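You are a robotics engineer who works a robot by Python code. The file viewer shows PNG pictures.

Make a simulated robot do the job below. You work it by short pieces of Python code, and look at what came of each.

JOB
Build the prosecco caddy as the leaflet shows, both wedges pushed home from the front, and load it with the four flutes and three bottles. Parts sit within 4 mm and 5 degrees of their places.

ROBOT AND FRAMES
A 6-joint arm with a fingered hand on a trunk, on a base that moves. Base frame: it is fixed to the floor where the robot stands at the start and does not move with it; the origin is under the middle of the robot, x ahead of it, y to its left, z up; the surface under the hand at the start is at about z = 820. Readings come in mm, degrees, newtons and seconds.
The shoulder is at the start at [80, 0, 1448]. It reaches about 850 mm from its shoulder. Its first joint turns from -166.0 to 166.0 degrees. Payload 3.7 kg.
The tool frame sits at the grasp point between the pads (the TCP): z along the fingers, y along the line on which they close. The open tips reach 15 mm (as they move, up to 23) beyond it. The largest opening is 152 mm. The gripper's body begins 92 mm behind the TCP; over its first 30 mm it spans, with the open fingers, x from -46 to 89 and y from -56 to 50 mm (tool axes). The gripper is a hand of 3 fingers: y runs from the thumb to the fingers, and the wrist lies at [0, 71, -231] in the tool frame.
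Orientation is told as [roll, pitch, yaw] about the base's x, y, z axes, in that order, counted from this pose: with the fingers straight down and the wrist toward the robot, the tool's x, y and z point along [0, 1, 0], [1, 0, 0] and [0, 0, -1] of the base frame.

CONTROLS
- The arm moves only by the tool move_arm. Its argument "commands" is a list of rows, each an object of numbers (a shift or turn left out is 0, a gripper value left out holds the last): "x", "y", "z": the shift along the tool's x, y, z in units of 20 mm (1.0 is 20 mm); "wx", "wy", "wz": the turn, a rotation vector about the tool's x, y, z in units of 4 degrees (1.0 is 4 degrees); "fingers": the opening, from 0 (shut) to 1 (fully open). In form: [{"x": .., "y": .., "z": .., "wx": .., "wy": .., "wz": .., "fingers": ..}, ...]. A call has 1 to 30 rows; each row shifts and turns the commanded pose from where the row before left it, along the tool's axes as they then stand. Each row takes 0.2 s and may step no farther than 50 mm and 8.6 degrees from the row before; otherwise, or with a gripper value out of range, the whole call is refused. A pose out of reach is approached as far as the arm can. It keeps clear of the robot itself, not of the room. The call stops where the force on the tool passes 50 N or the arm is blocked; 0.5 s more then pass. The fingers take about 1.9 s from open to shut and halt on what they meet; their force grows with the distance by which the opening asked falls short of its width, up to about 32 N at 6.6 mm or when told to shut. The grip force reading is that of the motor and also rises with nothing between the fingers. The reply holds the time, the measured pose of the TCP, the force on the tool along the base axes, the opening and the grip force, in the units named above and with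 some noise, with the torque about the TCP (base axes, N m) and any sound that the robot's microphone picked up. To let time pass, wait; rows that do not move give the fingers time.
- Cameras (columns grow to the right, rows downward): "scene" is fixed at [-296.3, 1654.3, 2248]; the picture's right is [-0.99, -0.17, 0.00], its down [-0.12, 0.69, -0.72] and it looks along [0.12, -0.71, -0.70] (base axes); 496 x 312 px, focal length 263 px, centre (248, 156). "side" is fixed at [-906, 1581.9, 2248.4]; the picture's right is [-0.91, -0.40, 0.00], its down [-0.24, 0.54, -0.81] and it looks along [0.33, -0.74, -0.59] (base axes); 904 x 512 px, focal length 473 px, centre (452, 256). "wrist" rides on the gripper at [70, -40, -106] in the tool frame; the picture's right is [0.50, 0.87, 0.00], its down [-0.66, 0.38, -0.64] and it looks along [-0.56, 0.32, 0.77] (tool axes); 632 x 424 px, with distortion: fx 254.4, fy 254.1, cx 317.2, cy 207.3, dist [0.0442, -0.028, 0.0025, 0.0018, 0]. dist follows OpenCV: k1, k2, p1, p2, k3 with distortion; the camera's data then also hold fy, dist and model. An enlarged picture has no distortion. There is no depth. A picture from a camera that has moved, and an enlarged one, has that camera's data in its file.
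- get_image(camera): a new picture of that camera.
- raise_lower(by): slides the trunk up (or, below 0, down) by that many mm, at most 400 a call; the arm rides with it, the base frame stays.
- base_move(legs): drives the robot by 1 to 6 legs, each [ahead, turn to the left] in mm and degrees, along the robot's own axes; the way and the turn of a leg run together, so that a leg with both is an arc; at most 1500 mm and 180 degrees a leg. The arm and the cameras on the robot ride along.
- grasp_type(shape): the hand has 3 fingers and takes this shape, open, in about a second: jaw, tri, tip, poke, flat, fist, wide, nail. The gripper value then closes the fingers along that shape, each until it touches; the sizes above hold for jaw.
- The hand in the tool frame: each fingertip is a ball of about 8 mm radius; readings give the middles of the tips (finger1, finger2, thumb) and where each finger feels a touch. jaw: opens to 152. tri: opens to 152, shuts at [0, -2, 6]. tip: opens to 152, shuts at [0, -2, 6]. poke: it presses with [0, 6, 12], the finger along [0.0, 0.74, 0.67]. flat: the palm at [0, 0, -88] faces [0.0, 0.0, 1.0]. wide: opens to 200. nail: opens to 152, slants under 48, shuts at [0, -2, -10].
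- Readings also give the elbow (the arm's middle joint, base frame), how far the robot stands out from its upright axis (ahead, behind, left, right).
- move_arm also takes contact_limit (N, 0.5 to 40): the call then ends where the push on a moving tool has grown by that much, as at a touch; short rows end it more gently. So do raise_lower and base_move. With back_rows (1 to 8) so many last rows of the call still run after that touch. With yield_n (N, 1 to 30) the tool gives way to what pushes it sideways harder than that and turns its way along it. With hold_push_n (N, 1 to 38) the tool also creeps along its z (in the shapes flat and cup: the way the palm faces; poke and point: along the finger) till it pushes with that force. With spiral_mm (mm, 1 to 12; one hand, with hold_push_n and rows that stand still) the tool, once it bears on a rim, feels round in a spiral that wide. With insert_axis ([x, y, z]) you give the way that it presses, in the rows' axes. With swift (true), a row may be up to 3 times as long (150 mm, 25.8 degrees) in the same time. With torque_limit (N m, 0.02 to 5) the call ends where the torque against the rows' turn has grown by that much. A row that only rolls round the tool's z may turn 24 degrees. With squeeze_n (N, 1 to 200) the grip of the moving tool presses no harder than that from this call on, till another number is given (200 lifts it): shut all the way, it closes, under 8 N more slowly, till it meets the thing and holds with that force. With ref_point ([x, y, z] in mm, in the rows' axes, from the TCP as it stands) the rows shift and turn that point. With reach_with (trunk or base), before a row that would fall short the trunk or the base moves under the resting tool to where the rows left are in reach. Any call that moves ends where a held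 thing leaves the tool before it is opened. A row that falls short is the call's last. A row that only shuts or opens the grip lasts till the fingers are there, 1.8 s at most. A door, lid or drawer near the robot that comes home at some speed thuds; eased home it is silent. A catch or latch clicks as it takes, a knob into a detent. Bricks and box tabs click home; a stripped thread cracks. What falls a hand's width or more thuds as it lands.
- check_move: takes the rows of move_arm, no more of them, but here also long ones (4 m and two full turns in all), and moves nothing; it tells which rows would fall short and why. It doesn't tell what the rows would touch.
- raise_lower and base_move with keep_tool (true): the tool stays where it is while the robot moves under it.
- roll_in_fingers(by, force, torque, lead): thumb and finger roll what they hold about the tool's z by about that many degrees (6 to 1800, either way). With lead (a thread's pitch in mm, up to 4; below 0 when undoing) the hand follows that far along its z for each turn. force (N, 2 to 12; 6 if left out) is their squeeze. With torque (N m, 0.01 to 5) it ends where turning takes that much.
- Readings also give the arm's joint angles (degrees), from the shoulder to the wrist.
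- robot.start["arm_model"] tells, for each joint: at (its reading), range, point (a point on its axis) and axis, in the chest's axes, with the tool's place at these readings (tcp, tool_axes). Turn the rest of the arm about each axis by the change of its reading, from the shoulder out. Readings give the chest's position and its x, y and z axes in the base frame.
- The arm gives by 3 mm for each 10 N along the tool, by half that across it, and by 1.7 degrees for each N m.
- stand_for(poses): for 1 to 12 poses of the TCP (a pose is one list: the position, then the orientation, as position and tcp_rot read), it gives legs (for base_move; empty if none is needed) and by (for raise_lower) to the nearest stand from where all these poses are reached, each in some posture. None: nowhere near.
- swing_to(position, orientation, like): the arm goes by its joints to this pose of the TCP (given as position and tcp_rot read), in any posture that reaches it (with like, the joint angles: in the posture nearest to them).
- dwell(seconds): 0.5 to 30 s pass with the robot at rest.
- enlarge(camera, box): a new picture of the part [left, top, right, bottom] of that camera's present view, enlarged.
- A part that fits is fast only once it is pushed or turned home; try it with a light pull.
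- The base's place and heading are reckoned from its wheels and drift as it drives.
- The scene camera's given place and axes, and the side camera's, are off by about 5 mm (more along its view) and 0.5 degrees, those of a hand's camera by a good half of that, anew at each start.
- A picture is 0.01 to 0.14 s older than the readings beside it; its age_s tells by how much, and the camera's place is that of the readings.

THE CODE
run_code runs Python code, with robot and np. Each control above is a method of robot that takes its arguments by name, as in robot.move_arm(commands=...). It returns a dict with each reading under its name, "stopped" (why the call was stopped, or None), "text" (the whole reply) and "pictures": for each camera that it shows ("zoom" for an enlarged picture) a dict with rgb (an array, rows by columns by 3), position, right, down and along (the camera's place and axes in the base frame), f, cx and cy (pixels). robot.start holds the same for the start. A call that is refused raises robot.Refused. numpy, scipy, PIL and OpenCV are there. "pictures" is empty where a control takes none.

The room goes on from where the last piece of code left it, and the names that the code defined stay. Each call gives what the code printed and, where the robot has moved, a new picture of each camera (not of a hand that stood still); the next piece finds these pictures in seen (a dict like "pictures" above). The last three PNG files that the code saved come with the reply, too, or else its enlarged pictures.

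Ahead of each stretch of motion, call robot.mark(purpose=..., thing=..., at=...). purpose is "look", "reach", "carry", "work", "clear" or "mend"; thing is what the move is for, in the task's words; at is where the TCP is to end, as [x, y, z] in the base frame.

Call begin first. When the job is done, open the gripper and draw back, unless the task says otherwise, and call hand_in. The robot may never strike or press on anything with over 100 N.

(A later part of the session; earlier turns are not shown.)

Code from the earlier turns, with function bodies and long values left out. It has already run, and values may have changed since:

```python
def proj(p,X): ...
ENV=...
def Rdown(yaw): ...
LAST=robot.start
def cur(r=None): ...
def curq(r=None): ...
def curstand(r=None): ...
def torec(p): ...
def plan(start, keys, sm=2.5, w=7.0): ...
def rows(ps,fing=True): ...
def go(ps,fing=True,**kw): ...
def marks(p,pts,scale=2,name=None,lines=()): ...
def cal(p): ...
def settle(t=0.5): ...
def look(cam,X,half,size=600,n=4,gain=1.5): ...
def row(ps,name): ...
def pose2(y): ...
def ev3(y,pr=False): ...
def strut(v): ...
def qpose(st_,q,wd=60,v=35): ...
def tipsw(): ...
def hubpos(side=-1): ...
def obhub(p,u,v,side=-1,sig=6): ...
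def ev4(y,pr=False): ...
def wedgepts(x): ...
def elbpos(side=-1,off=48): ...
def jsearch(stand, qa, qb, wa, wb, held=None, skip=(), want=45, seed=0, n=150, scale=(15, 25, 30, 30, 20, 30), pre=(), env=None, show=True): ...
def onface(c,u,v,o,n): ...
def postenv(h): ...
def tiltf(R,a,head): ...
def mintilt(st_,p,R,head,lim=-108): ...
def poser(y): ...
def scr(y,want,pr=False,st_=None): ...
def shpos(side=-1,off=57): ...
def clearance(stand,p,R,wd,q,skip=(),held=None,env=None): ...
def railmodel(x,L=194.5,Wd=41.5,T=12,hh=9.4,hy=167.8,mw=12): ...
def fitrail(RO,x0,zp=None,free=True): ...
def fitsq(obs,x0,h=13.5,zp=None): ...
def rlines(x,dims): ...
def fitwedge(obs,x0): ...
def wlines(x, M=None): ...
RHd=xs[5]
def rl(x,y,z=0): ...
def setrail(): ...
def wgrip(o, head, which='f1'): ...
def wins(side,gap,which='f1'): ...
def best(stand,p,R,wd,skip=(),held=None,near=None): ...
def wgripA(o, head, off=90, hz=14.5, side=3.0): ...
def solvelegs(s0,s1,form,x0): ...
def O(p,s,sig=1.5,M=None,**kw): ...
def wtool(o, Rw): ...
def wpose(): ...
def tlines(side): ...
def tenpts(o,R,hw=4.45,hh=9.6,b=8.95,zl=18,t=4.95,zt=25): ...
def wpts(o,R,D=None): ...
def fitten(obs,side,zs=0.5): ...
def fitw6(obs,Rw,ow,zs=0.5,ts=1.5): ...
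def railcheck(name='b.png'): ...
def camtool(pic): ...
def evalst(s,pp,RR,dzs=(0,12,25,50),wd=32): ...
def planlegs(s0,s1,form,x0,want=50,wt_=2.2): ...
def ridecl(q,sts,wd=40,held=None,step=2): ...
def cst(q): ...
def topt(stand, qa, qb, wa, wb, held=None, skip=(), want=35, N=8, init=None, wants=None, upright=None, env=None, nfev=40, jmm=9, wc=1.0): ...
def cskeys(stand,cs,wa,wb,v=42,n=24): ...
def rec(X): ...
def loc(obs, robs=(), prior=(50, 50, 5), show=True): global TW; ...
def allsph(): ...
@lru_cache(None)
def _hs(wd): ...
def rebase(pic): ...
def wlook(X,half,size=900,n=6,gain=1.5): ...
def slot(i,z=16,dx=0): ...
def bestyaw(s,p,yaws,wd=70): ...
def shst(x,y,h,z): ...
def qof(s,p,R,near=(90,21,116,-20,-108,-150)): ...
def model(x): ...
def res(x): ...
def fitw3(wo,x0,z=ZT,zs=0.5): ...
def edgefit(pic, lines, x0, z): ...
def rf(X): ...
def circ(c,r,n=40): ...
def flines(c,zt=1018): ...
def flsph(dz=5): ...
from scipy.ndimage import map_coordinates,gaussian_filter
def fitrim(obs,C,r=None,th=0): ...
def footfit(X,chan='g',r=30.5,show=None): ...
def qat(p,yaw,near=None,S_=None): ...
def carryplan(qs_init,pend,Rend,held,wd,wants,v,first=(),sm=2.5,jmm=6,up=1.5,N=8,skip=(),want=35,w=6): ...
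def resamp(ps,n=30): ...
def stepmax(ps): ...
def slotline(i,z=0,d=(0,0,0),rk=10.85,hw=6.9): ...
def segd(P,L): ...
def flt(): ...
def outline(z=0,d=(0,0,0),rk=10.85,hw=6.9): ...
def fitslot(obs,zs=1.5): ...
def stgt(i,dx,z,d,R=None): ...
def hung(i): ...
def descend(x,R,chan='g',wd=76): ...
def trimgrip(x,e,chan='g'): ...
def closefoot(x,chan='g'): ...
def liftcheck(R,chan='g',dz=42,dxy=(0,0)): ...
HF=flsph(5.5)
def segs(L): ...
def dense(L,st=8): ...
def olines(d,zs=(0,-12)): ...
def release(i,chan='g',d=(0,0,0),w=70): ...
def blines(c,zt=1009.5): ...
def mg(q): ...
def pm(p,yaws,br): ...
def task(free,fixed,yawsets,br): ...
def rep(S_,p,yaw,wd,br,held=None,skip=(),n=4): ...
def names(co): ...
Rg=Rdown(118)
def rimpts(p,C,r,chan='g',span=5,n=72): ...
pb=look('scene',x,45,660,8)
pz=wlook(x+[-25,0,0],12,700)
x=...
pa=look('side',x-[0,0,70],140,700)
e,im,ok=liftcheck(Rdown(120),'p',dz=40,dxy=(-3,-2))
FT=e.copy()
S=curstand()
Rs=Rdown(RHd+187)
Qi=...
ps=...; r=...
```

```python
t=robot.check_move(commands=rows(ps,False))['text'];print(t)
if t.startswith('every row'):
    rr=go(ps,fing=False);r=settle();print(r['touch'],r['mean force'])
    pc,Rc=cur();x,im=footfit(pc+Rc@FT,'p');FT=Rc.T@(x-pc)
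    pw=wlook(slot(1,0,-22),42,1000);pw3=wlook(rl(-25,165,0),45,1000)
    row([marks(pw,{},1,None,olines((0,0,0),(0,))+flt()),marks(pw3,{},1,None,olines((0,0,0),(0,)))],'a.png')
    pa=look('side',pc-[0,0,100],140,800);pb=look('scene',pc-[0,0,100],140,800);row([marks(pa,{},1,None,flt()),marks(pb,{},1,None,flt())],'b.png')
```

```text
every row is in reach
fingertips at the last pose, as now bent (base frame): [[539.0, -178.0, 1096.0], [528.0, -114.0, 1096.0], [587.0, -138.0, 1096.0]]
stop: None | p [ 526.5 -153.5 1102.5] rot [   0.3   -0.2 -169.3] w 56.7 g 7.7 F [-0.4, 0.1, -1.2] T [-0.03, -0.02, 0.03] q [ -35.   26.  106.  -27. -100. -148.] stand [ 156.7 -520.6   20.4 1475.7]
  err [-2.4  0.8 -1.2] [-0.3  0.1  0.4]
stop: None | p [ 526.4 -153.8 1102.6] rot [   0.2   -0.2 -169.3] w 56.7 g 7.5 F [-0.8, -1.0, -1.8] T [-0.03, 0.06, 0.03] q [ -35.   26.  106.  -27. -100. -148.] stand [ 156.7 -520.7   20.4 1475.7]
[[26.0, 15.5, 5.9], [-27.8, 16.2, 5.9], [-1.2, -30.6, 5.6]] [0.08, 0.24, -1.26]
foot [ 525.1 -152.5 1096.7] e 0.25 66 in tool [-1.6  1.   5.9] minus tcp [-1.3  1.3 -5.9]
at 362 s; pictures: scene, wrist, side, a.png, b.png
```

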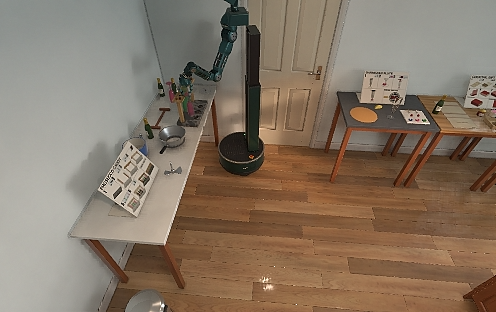

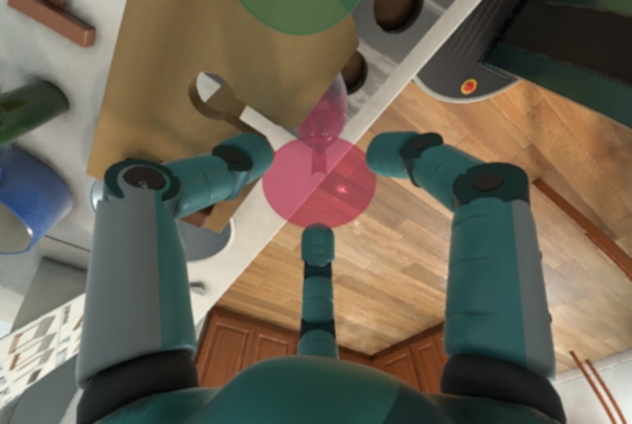

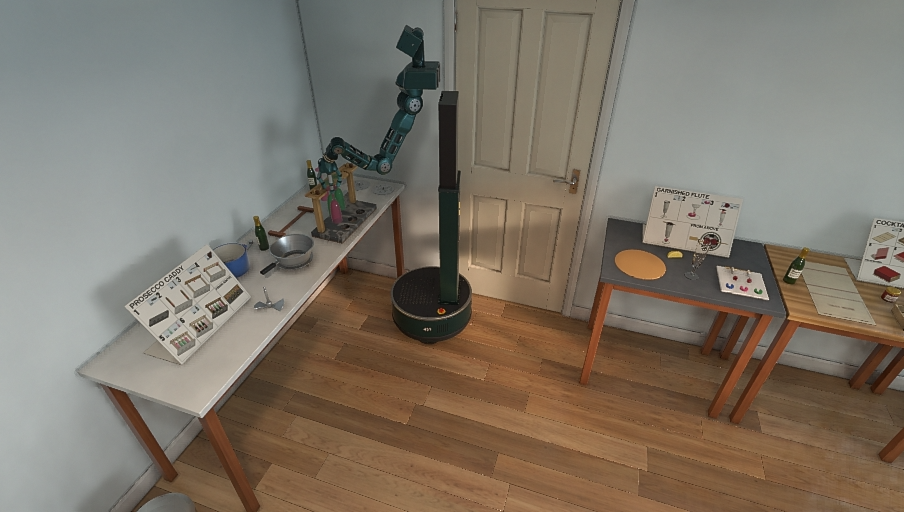

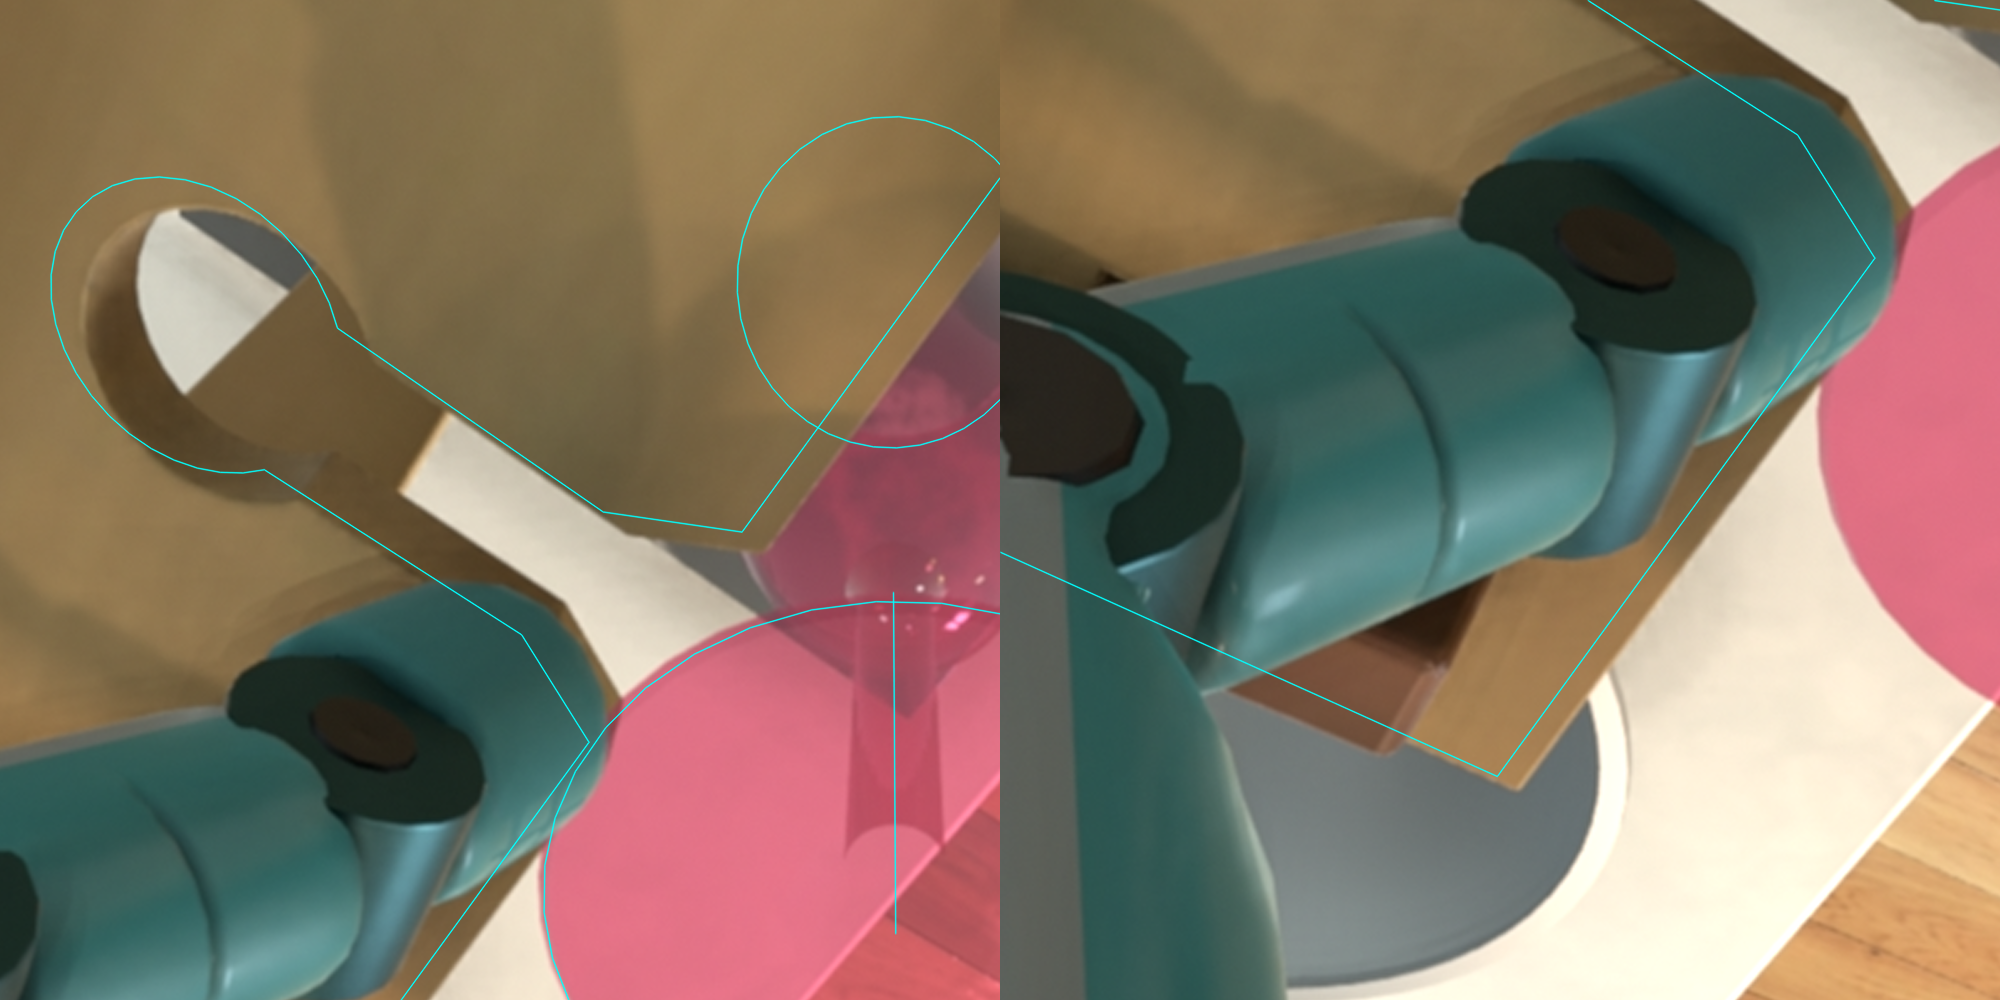

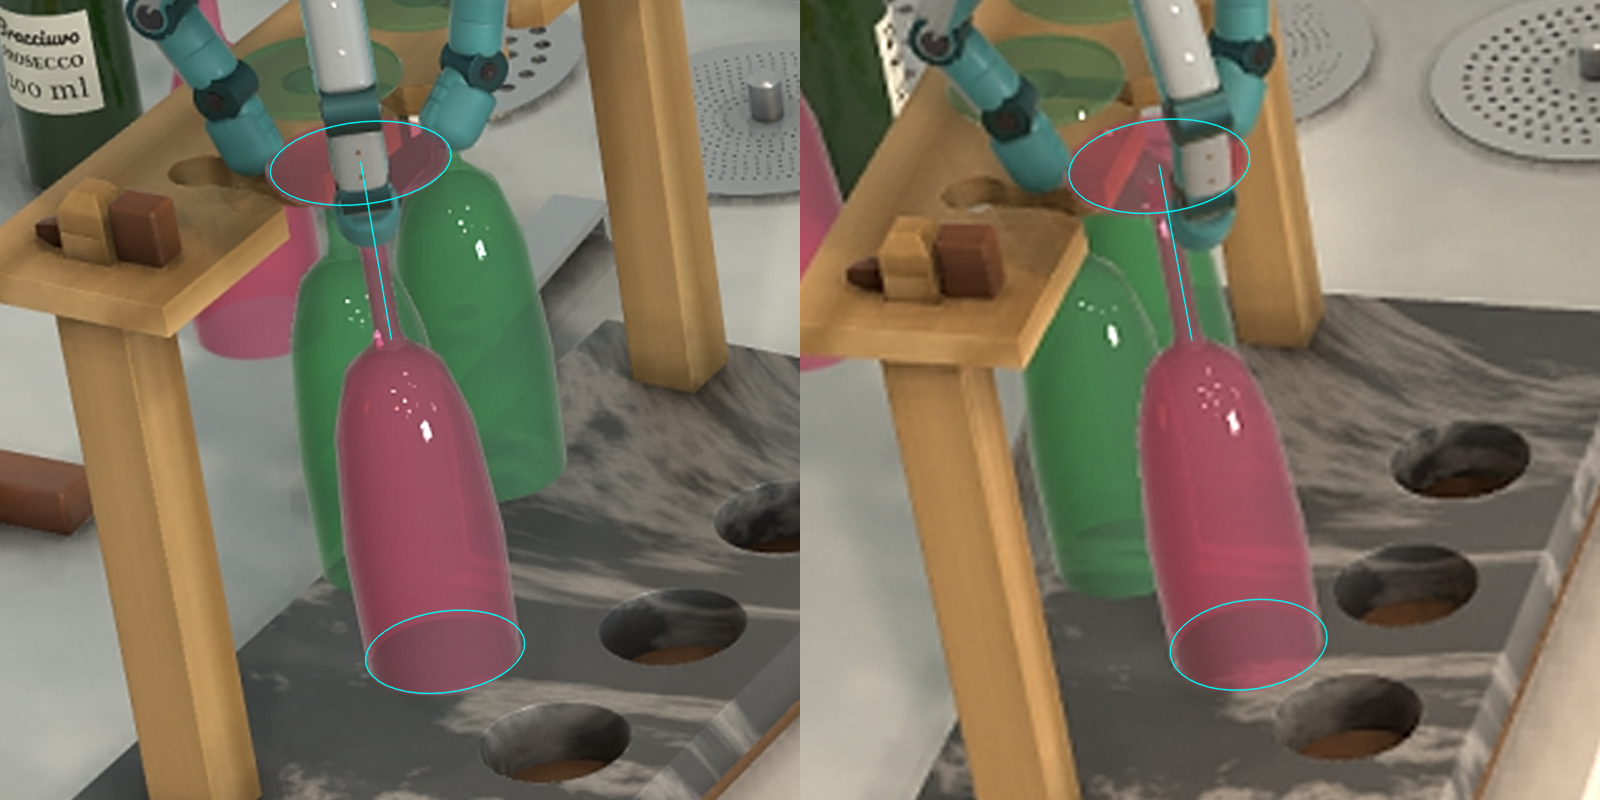

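```python
d1=fitslot([(pw,[(85,300),(105,245),(150,213),(190,207),(270,235),(330,290),(368,352),(450,411),(540,473),(628,535),(700,543),(768,550),(880,400),(995,245),(295,500),(240,500),(160,462),(105,385),(425,578)],0),
(pw,[(137,285),(150,340),(186,394),(402,491),(565,602),(620,695)],-12),
(pw3,[(820,385),(700,555),(520,790),(405,738)],0)])
print('stem',np.round(rf(pc+Rc@[*FT[:2],25])-d1,1))
p0,R0_=cur()
ps=plan((p0,R0_,57),[(stgt(1,-54,24,d1),Rs,57,10),(stgt(1,-37.5,24,d1),Rs,57,10)],sm=1.2)
print(np.round(ps[-1][0]-p0,1))
if np.abs(d1).max()<5:
    rr=go(ps,fing=False);r=settle();print(r['mean force'])
    pc,Rc=cur();print('stem',np.round(rf(pc+Rc@[*FT[:2],25])-d1,1))
    pw=wlook(slot(1,0,-22),42,1000);pw3=wlook(rl(-15,160,0),45,1000)
row([marks(pw,{},1,None,olines(d1,(0,))+flt()),marks(pw3,{},1,None,olines(d1,(0,)))],'a.png')
```

```text
rail offset [-2.6   0.62 -0.05] res mm [ 0.1 -0.1 -0.1 -0.1  0.2  0.3 -0.3 -0.2 -0.3 -0.1 -0.3  0.   0.1  0.  -0.2 -0.4 -0.1  0.5  0.2 -0.1 -0.2 -0.2  0.  -0.2 -0.2 -0.1  0.4  0.  -0.1]
stem [-66.8 109.4  -1.2]
[29.7  0.2  0.1]
stop: None | p [ 559.3 -154.7 1101.6] rot [  -0.2    0.3 -169.9] w 56.8 g 7.5 F [0.1, -0.5, -1.4] T [-0.01, 0.03, -0.01] q [ -32.   28.  102.  -26.  -97. -149.] stand [ 156.7 -520.8   20.4 1475.7]
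  err [ 3.1 -1.  -1.1] [ 0.3 -0.3 -0.2]
stop: None | p [ 559.  -154.7 1101.5] rot [  -0.1    0.3 -169.9] w 56.8 g 7.6 F [-0.6, 0.1, -0.8] T [-0.02, 0.01, -0.01] q [ -32.   28.  102.  -26.  -97. -149.] stand [ 156.7 -520.7   20.4 1475.7]
[-0.28, 0.06, -0.96]
stem [-34.1 106.9  -2.3]
at 364 s; pictures: scene, wrist, side, a.png
```

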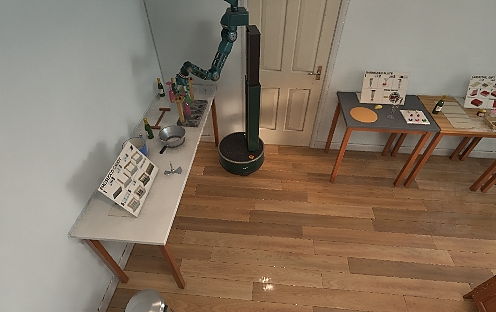

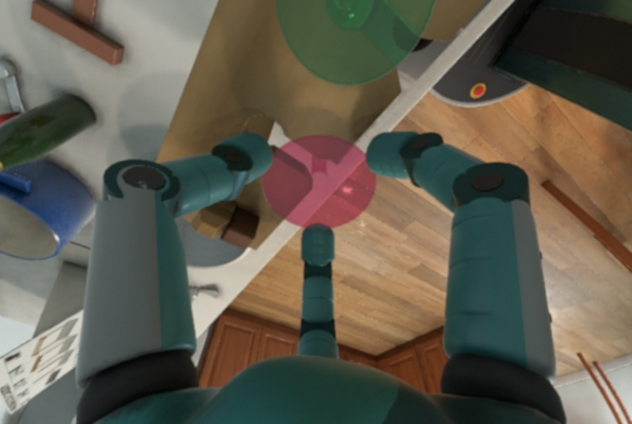

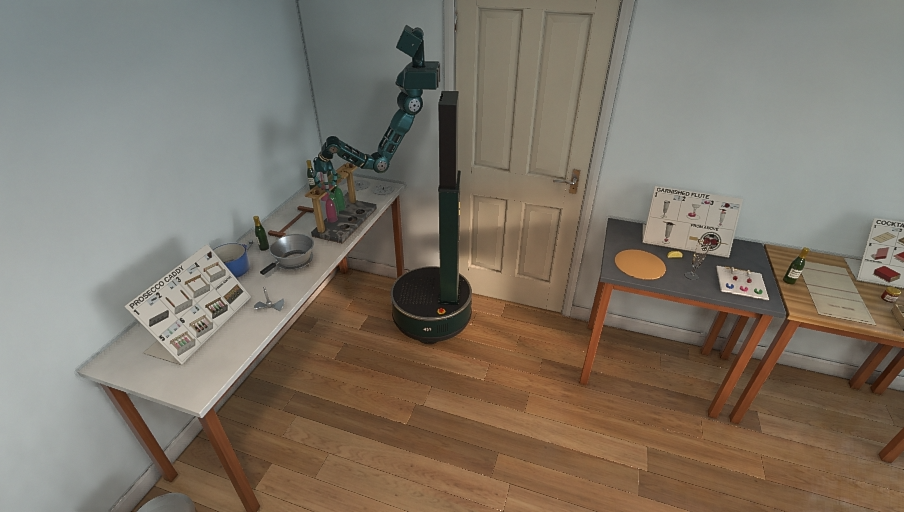

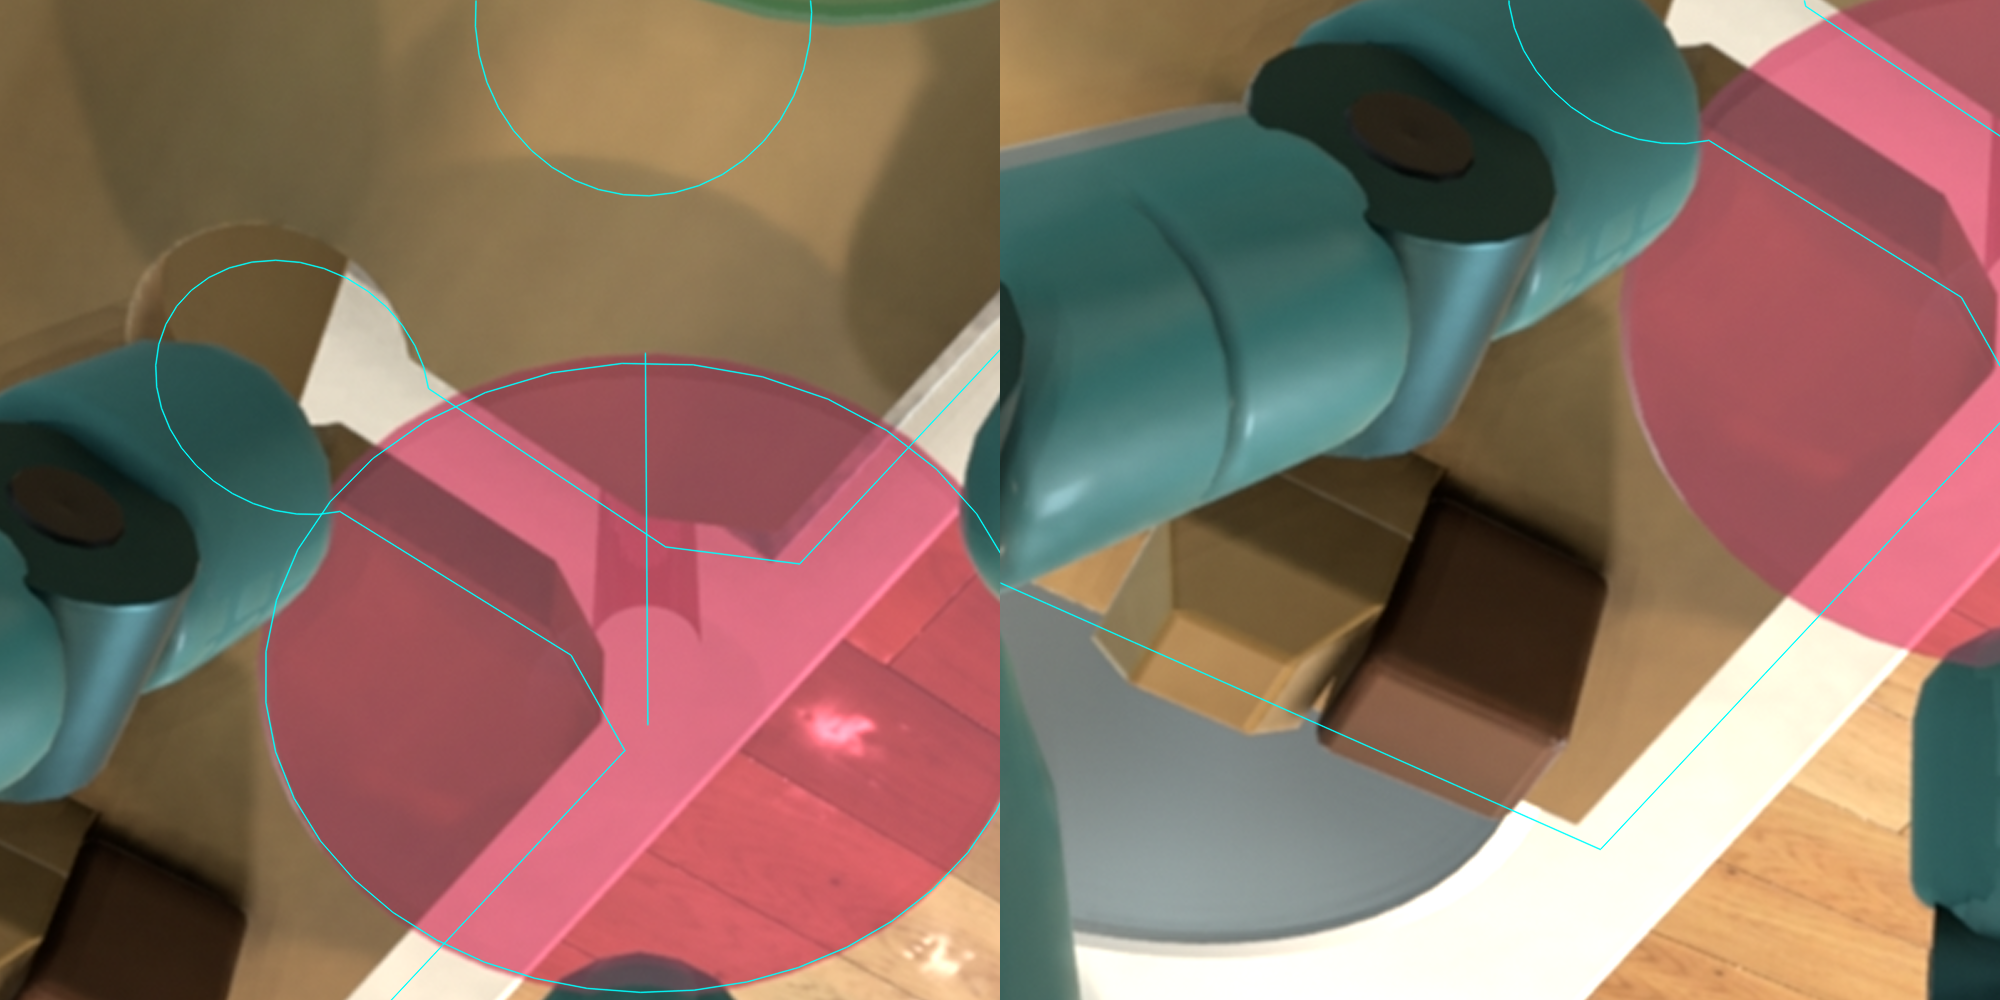

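```python
d1b=fitslot([(pw,[(127,325),(150,268),(200,230),(255,222),(345,256),(392,305),(412,357),(452,385),(560,462),(640,518),(720,526),(880,412),(995,292),(603,722),(415,928),(350,995)],0),
(pw,[(340,424),(450,494),(555,558),(604,656)],-12),
(pw3,[(577,825),(525,802),(790,595),(995,370)],0)])
x,im=footfit(pc+Rc@FT,'p');FT=Rc.T@(x-pc)
print('stem',np.round(rf(pc+Rc@[*FT[:2],25])-d1b,1))
p0,R0_=cur()
ps=plan((p0,R0_,57),[(stgt(1,-31,24,d1b),Rs,57,5),(stgt(1,-0.4,23,d1b),Rs,57,6)],sm=1.0)
print(np.round(ps[-1][0]-p0,1))
rr=go(ps,fing=False,contact_limit=2.5);r=settle();print(r['mean force'])
pc,Rc=cur();print('stem',np.round(rf(pc+Rc@[*FT[:2],25])-d1b,1))
x,im=footfit(pc+Rc@FT,'p')
pw=wlook(slot(1,0,-8),42,1000);pw3=wlook(rl(-15,155,0),45,1000)
row([marks(pw,{},1,None,olines(d1b,(0,))+flt()),marks(pw3,{},1,None,olines(d1b,(0,)))],'a.png')
pa=look('side',rl(0,120,15),70,800);pb=look('scene',rl(0,120,15),70,800);row([pa,pb],'b.png')
```

```text
rail offset [ 0.54 -0.1  -1.13] res mm [-0.   0.1 -0.  -0.1 -0.2 -0.5 -0.3 -0.2  0.1  0.3  0.1 -0.4 -0.   0.1  0.  -0.3 -0.5 -0.4  0.   0.3 -0.   0.  -0.  -0. ]
foot [ 558.  -153.3 1095.7] e 0.23 72 in tool [-1.5  0.7  5.8] minus tcp [-0.9  1.3 -5.8]
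stem [-36.9 107.5  -1.2]
[37.   2.7 -0.9]
stop: None | p [ 596.  -149.1 1102.3] rot [  -0.2   -0.1 -169.9] w 56.8 g 7.2 F [-0.3, 0.2, -0.6] T [-0.03, -0.02, -0.01] q [ -28.   32.   94.  -23.  -93. -150.] stand [ 156.8 -520.7   20.4 1475.7]
  err [0.  2.8 1.7] [ 0.2  0.1 -0.2]
stop: None | p [ 595.9 -149.1 1102.4] rot [  -0.2   -0.1 -170. ] w 56.8 g 7.5 F [-0.4, 0.3, -0.6] T [-0.04, 0.04, 0.03] q [ -28.   32.   94.  -23.  -93. -150.] stand [ 156.7 -520.8   20.4 1475.7]
[0.29, -0.26, -1.1]
stem [  0.2 110.9  -0.3]
foot [ 595.  -148.  1096.9] e 0.28 70 in tool [-1.3  0.7  5.5] minus tcp [-1.   1.1 -5.5]
at 367 s; pictures: scene, wrist, side, a.png, b.png
```

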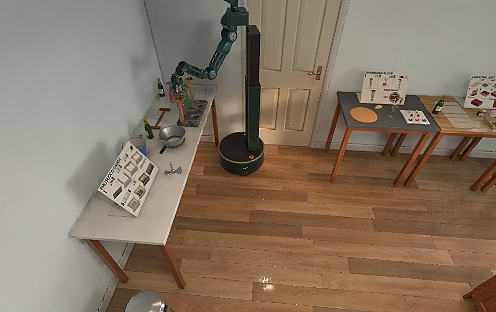

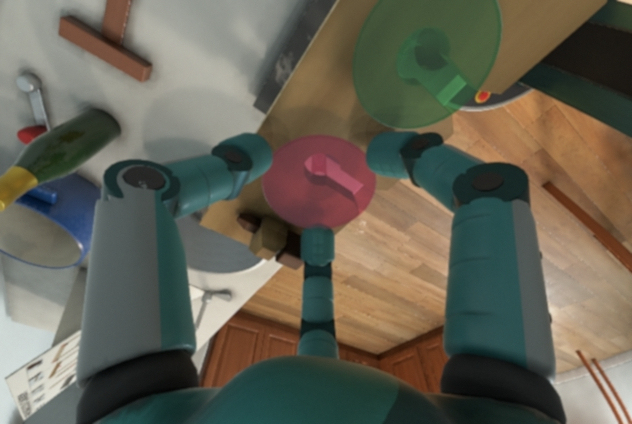

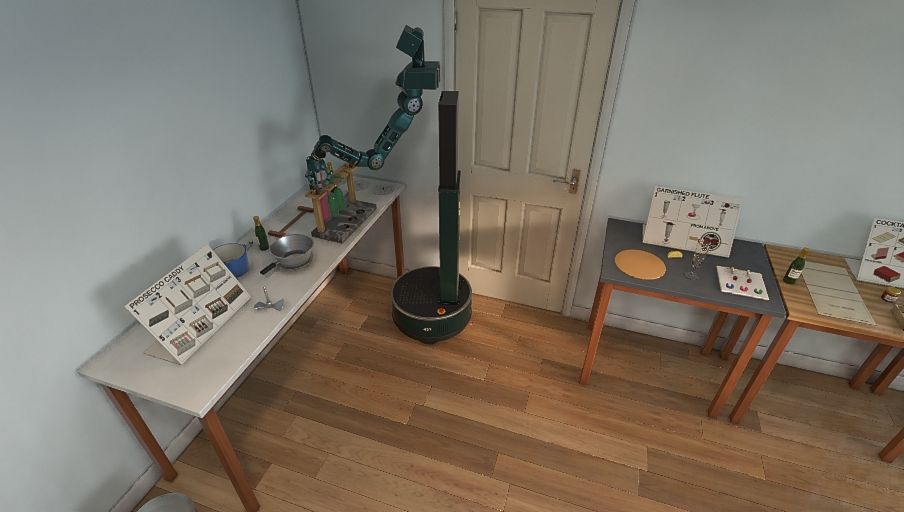

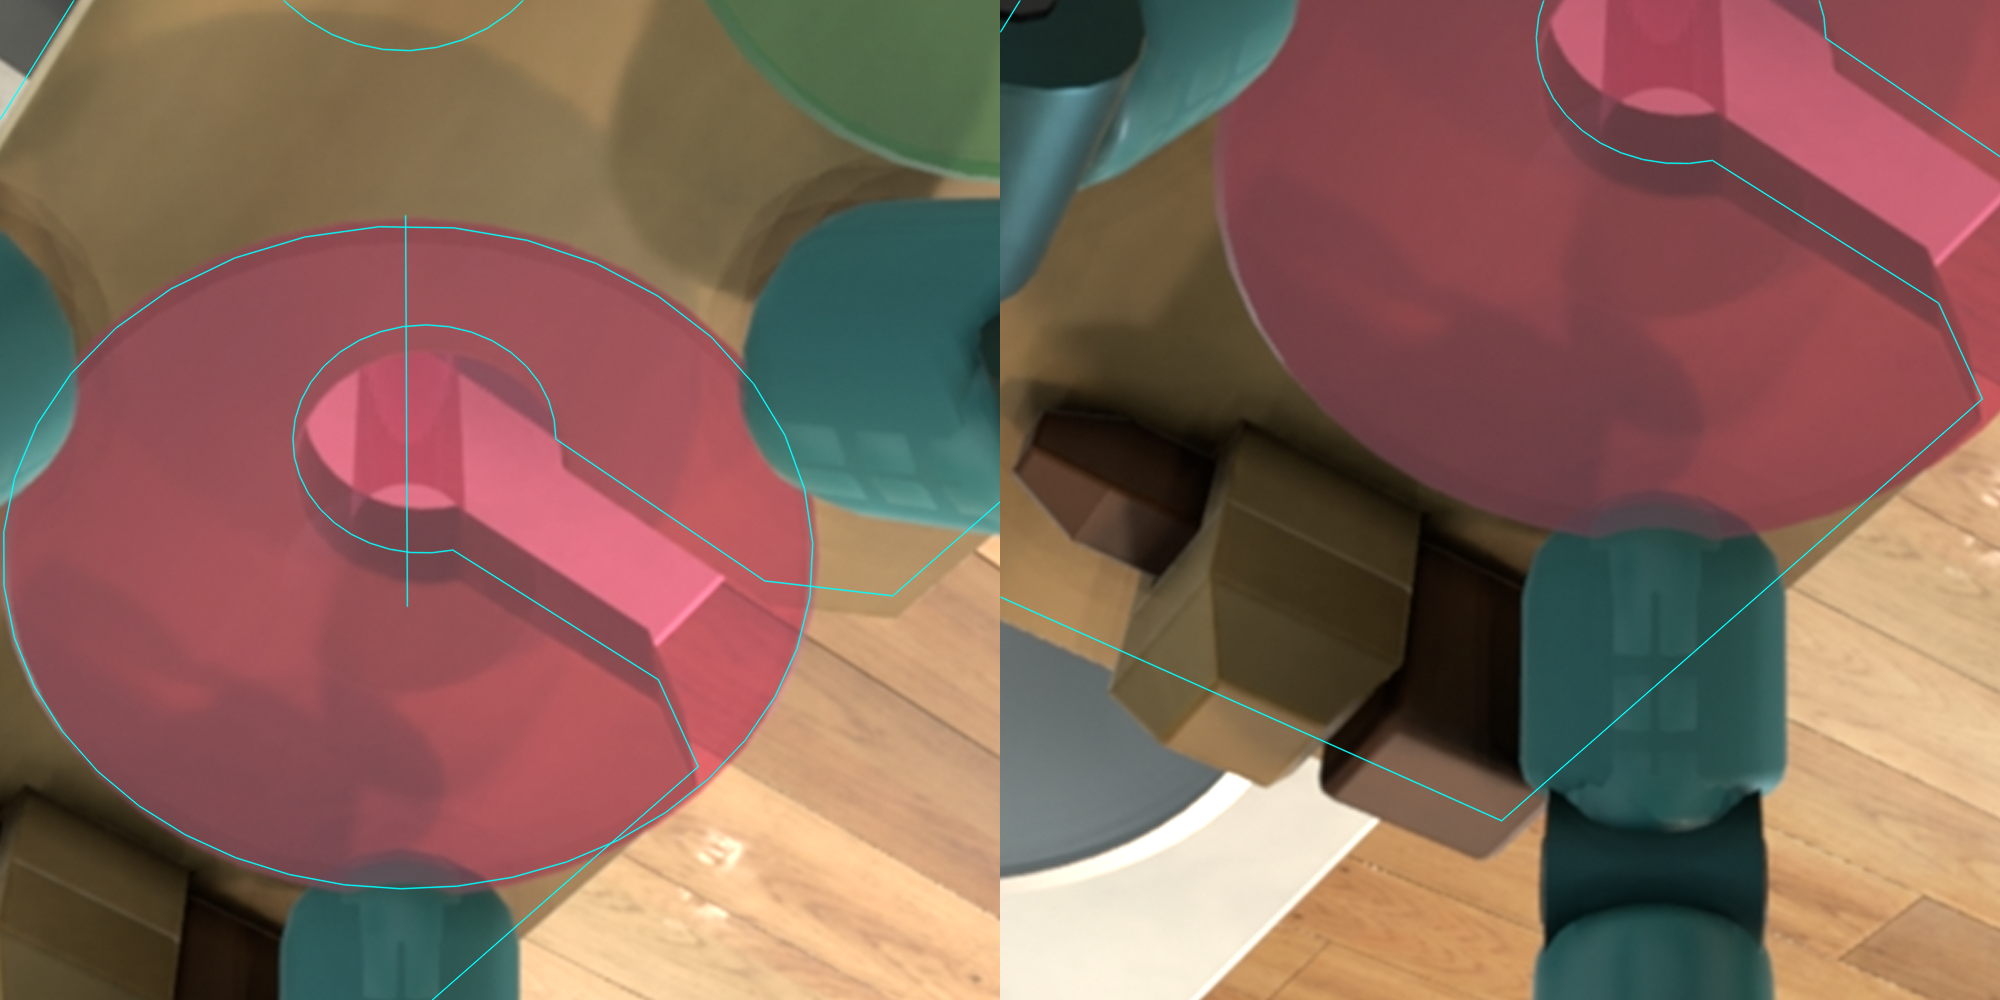

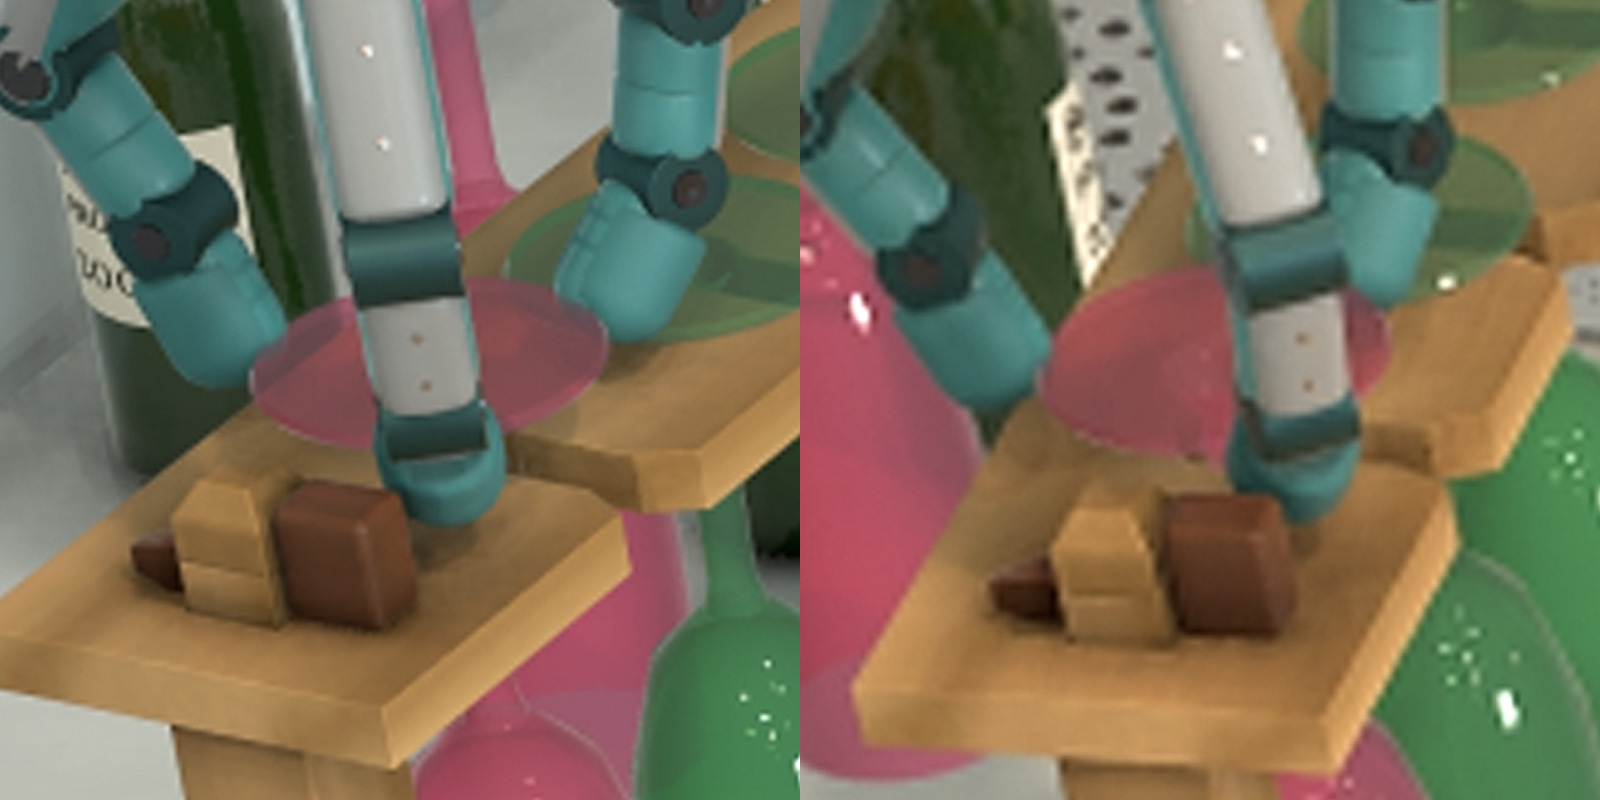

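```python
pw4=wlook(slot(2,0,-20),42,1000)
d1c=fitslot([(pw,[(302,455),(308,420),(360,370),(430,351),(500,368),(545,410),(565,466),(640,519),(724,576),(830,609),(896,616),(995,530),(460,580),(560,641),(660,703),(698,788),(620,855),(525,935),(0,155),(80,25),(400,577),(330,535)],0),
(pw,[(325,465),(372,497),(430,508),(465,506),(650,627)],-12),(pw3,[(5,622),(100,665),(790,582),(900,487)],0)])
print('stem',np.round(rf(pc+Rc@[*FT[:2],25])-d1c,1))
row([marks(pw,{},1,None,olines(d1c,(0,))+flt()),marks(pw4,{},1,None,olines(d1c,(0,)))],'a.png')
def tipsrail(d):
    pc,Rc=cur();return [np.round(rf(pc+Rc@np.array(t))-d,1) for t in LAST['fingertips']]
print(tipsrail(d1c))
```

```text
rail offset [-0.58  1.23 -0.02] res mm [ 0.5  0.2  0.2 -0.1 -0.2 -0.3 -0.3 -0.1 -0.1 -0.3 -0.1 -0.1 -0.2 -0.1  0.  -0.1 -0.1 -0.4 -0.1 -0.  -0.3  0.5 -0.5 -0.6 -0.8  0.1  0.2  0.3  0.5 -0.7 -0.6]
stem [  1.3 109.6  -1.4]
[array([-12.6,  75.1,  18. ]), array([-20. , 138.4,  18.2]), array([ 37.5, 112.5,  17.6])]
at 367 s; pictures: a.png
```

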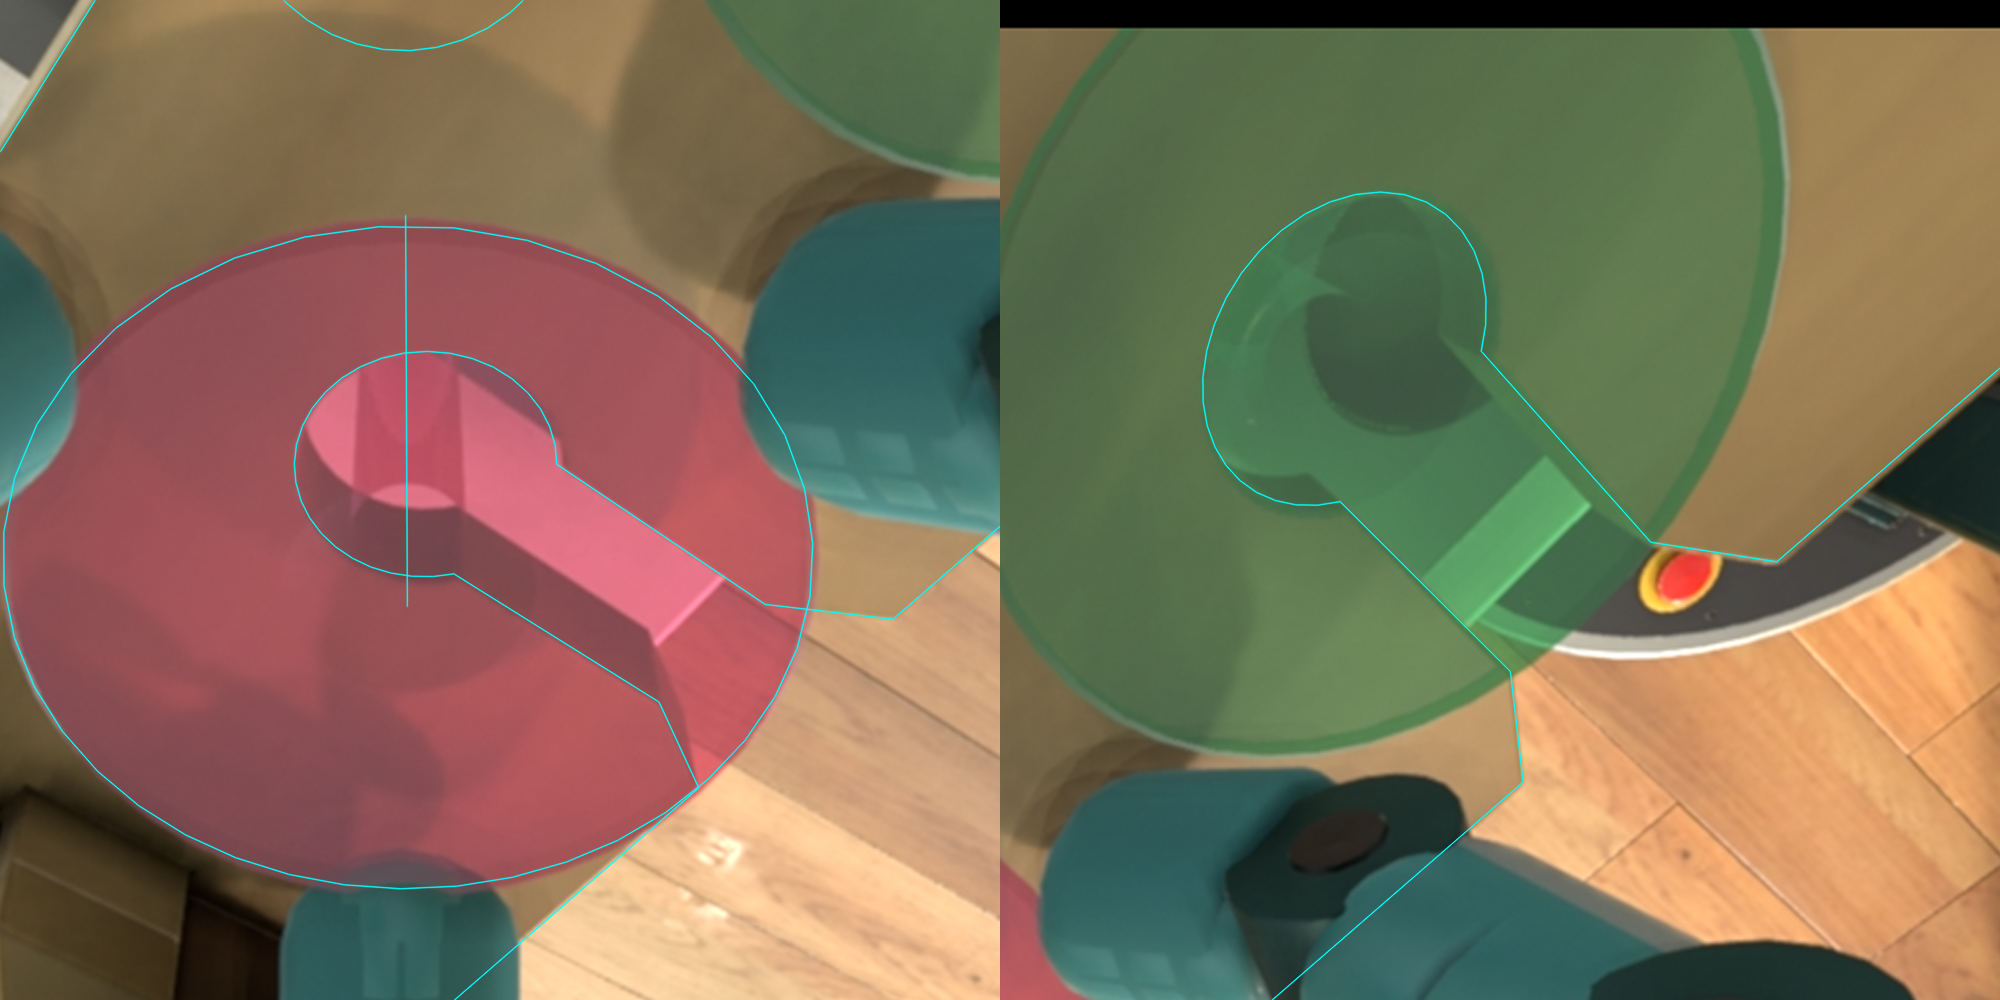

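```python
p0,R0_=cur()
ps=plan((p0,R0_,57),[(stgt(1,0.0,17.8,d1c),Rs,57,2.5)],sm=0.5);print(np.round(ps[-1][0]-p0,1))
rr=go(ps,fing=False,contact_limit=2.5);r=settle();print(r['mean force'])
pc,Rc=cur();print('stem',np.round(rf(pc+Rc@[*FT[:2],25])-d1c,1),tipsrail(d1c))
pw=wlook(slot(1,0,-8),42,1000);pa=look('side',rl(0,110,10),60,1000)
row([marks(pw,{},1,None,olines(d1c,(0,))+flt()),pa],'a.png')
```

```text
[-0.7 -1.5 -5.9]
stop: None | p [ 595.9 -151.4 1094.6] rot [   0.3   -0.3 -170. ] w 56.8 g 7.2 F [-0.9, -0.4, 0.1] T [0.01, -0.02, 0.0] q [ -28.   32.   94.  -24.  -92. -150.] stand [ 156.7 -520.8   20.4 1475.7]
  err [ 0.7 -0.7 -1.9] [-0.3  0.2 -0.3]
stop: None | p [ 596.  -151.3 1094.7] rot [   0.3   -0.2 -170. ] w 57.1 g 7.2 F [-0.2, -0.3, -1.4] T [0.0, -0.01, 0.0] q [ -28.   32.   94.  -24.  -92. -150.] stand [ 156.7 -520.7   20.4 1475.7]
[-0.19, -0.32, -1.35]
stem [  1.2 107.2  -9.1] [array([-11.5,  71.6,  10.8]), array([-20.1, 136.1,  10.2]), array([ 37.5, 110.3,   9.8])]
at 369 s; pictures: scene, wrist, side, a.png
```

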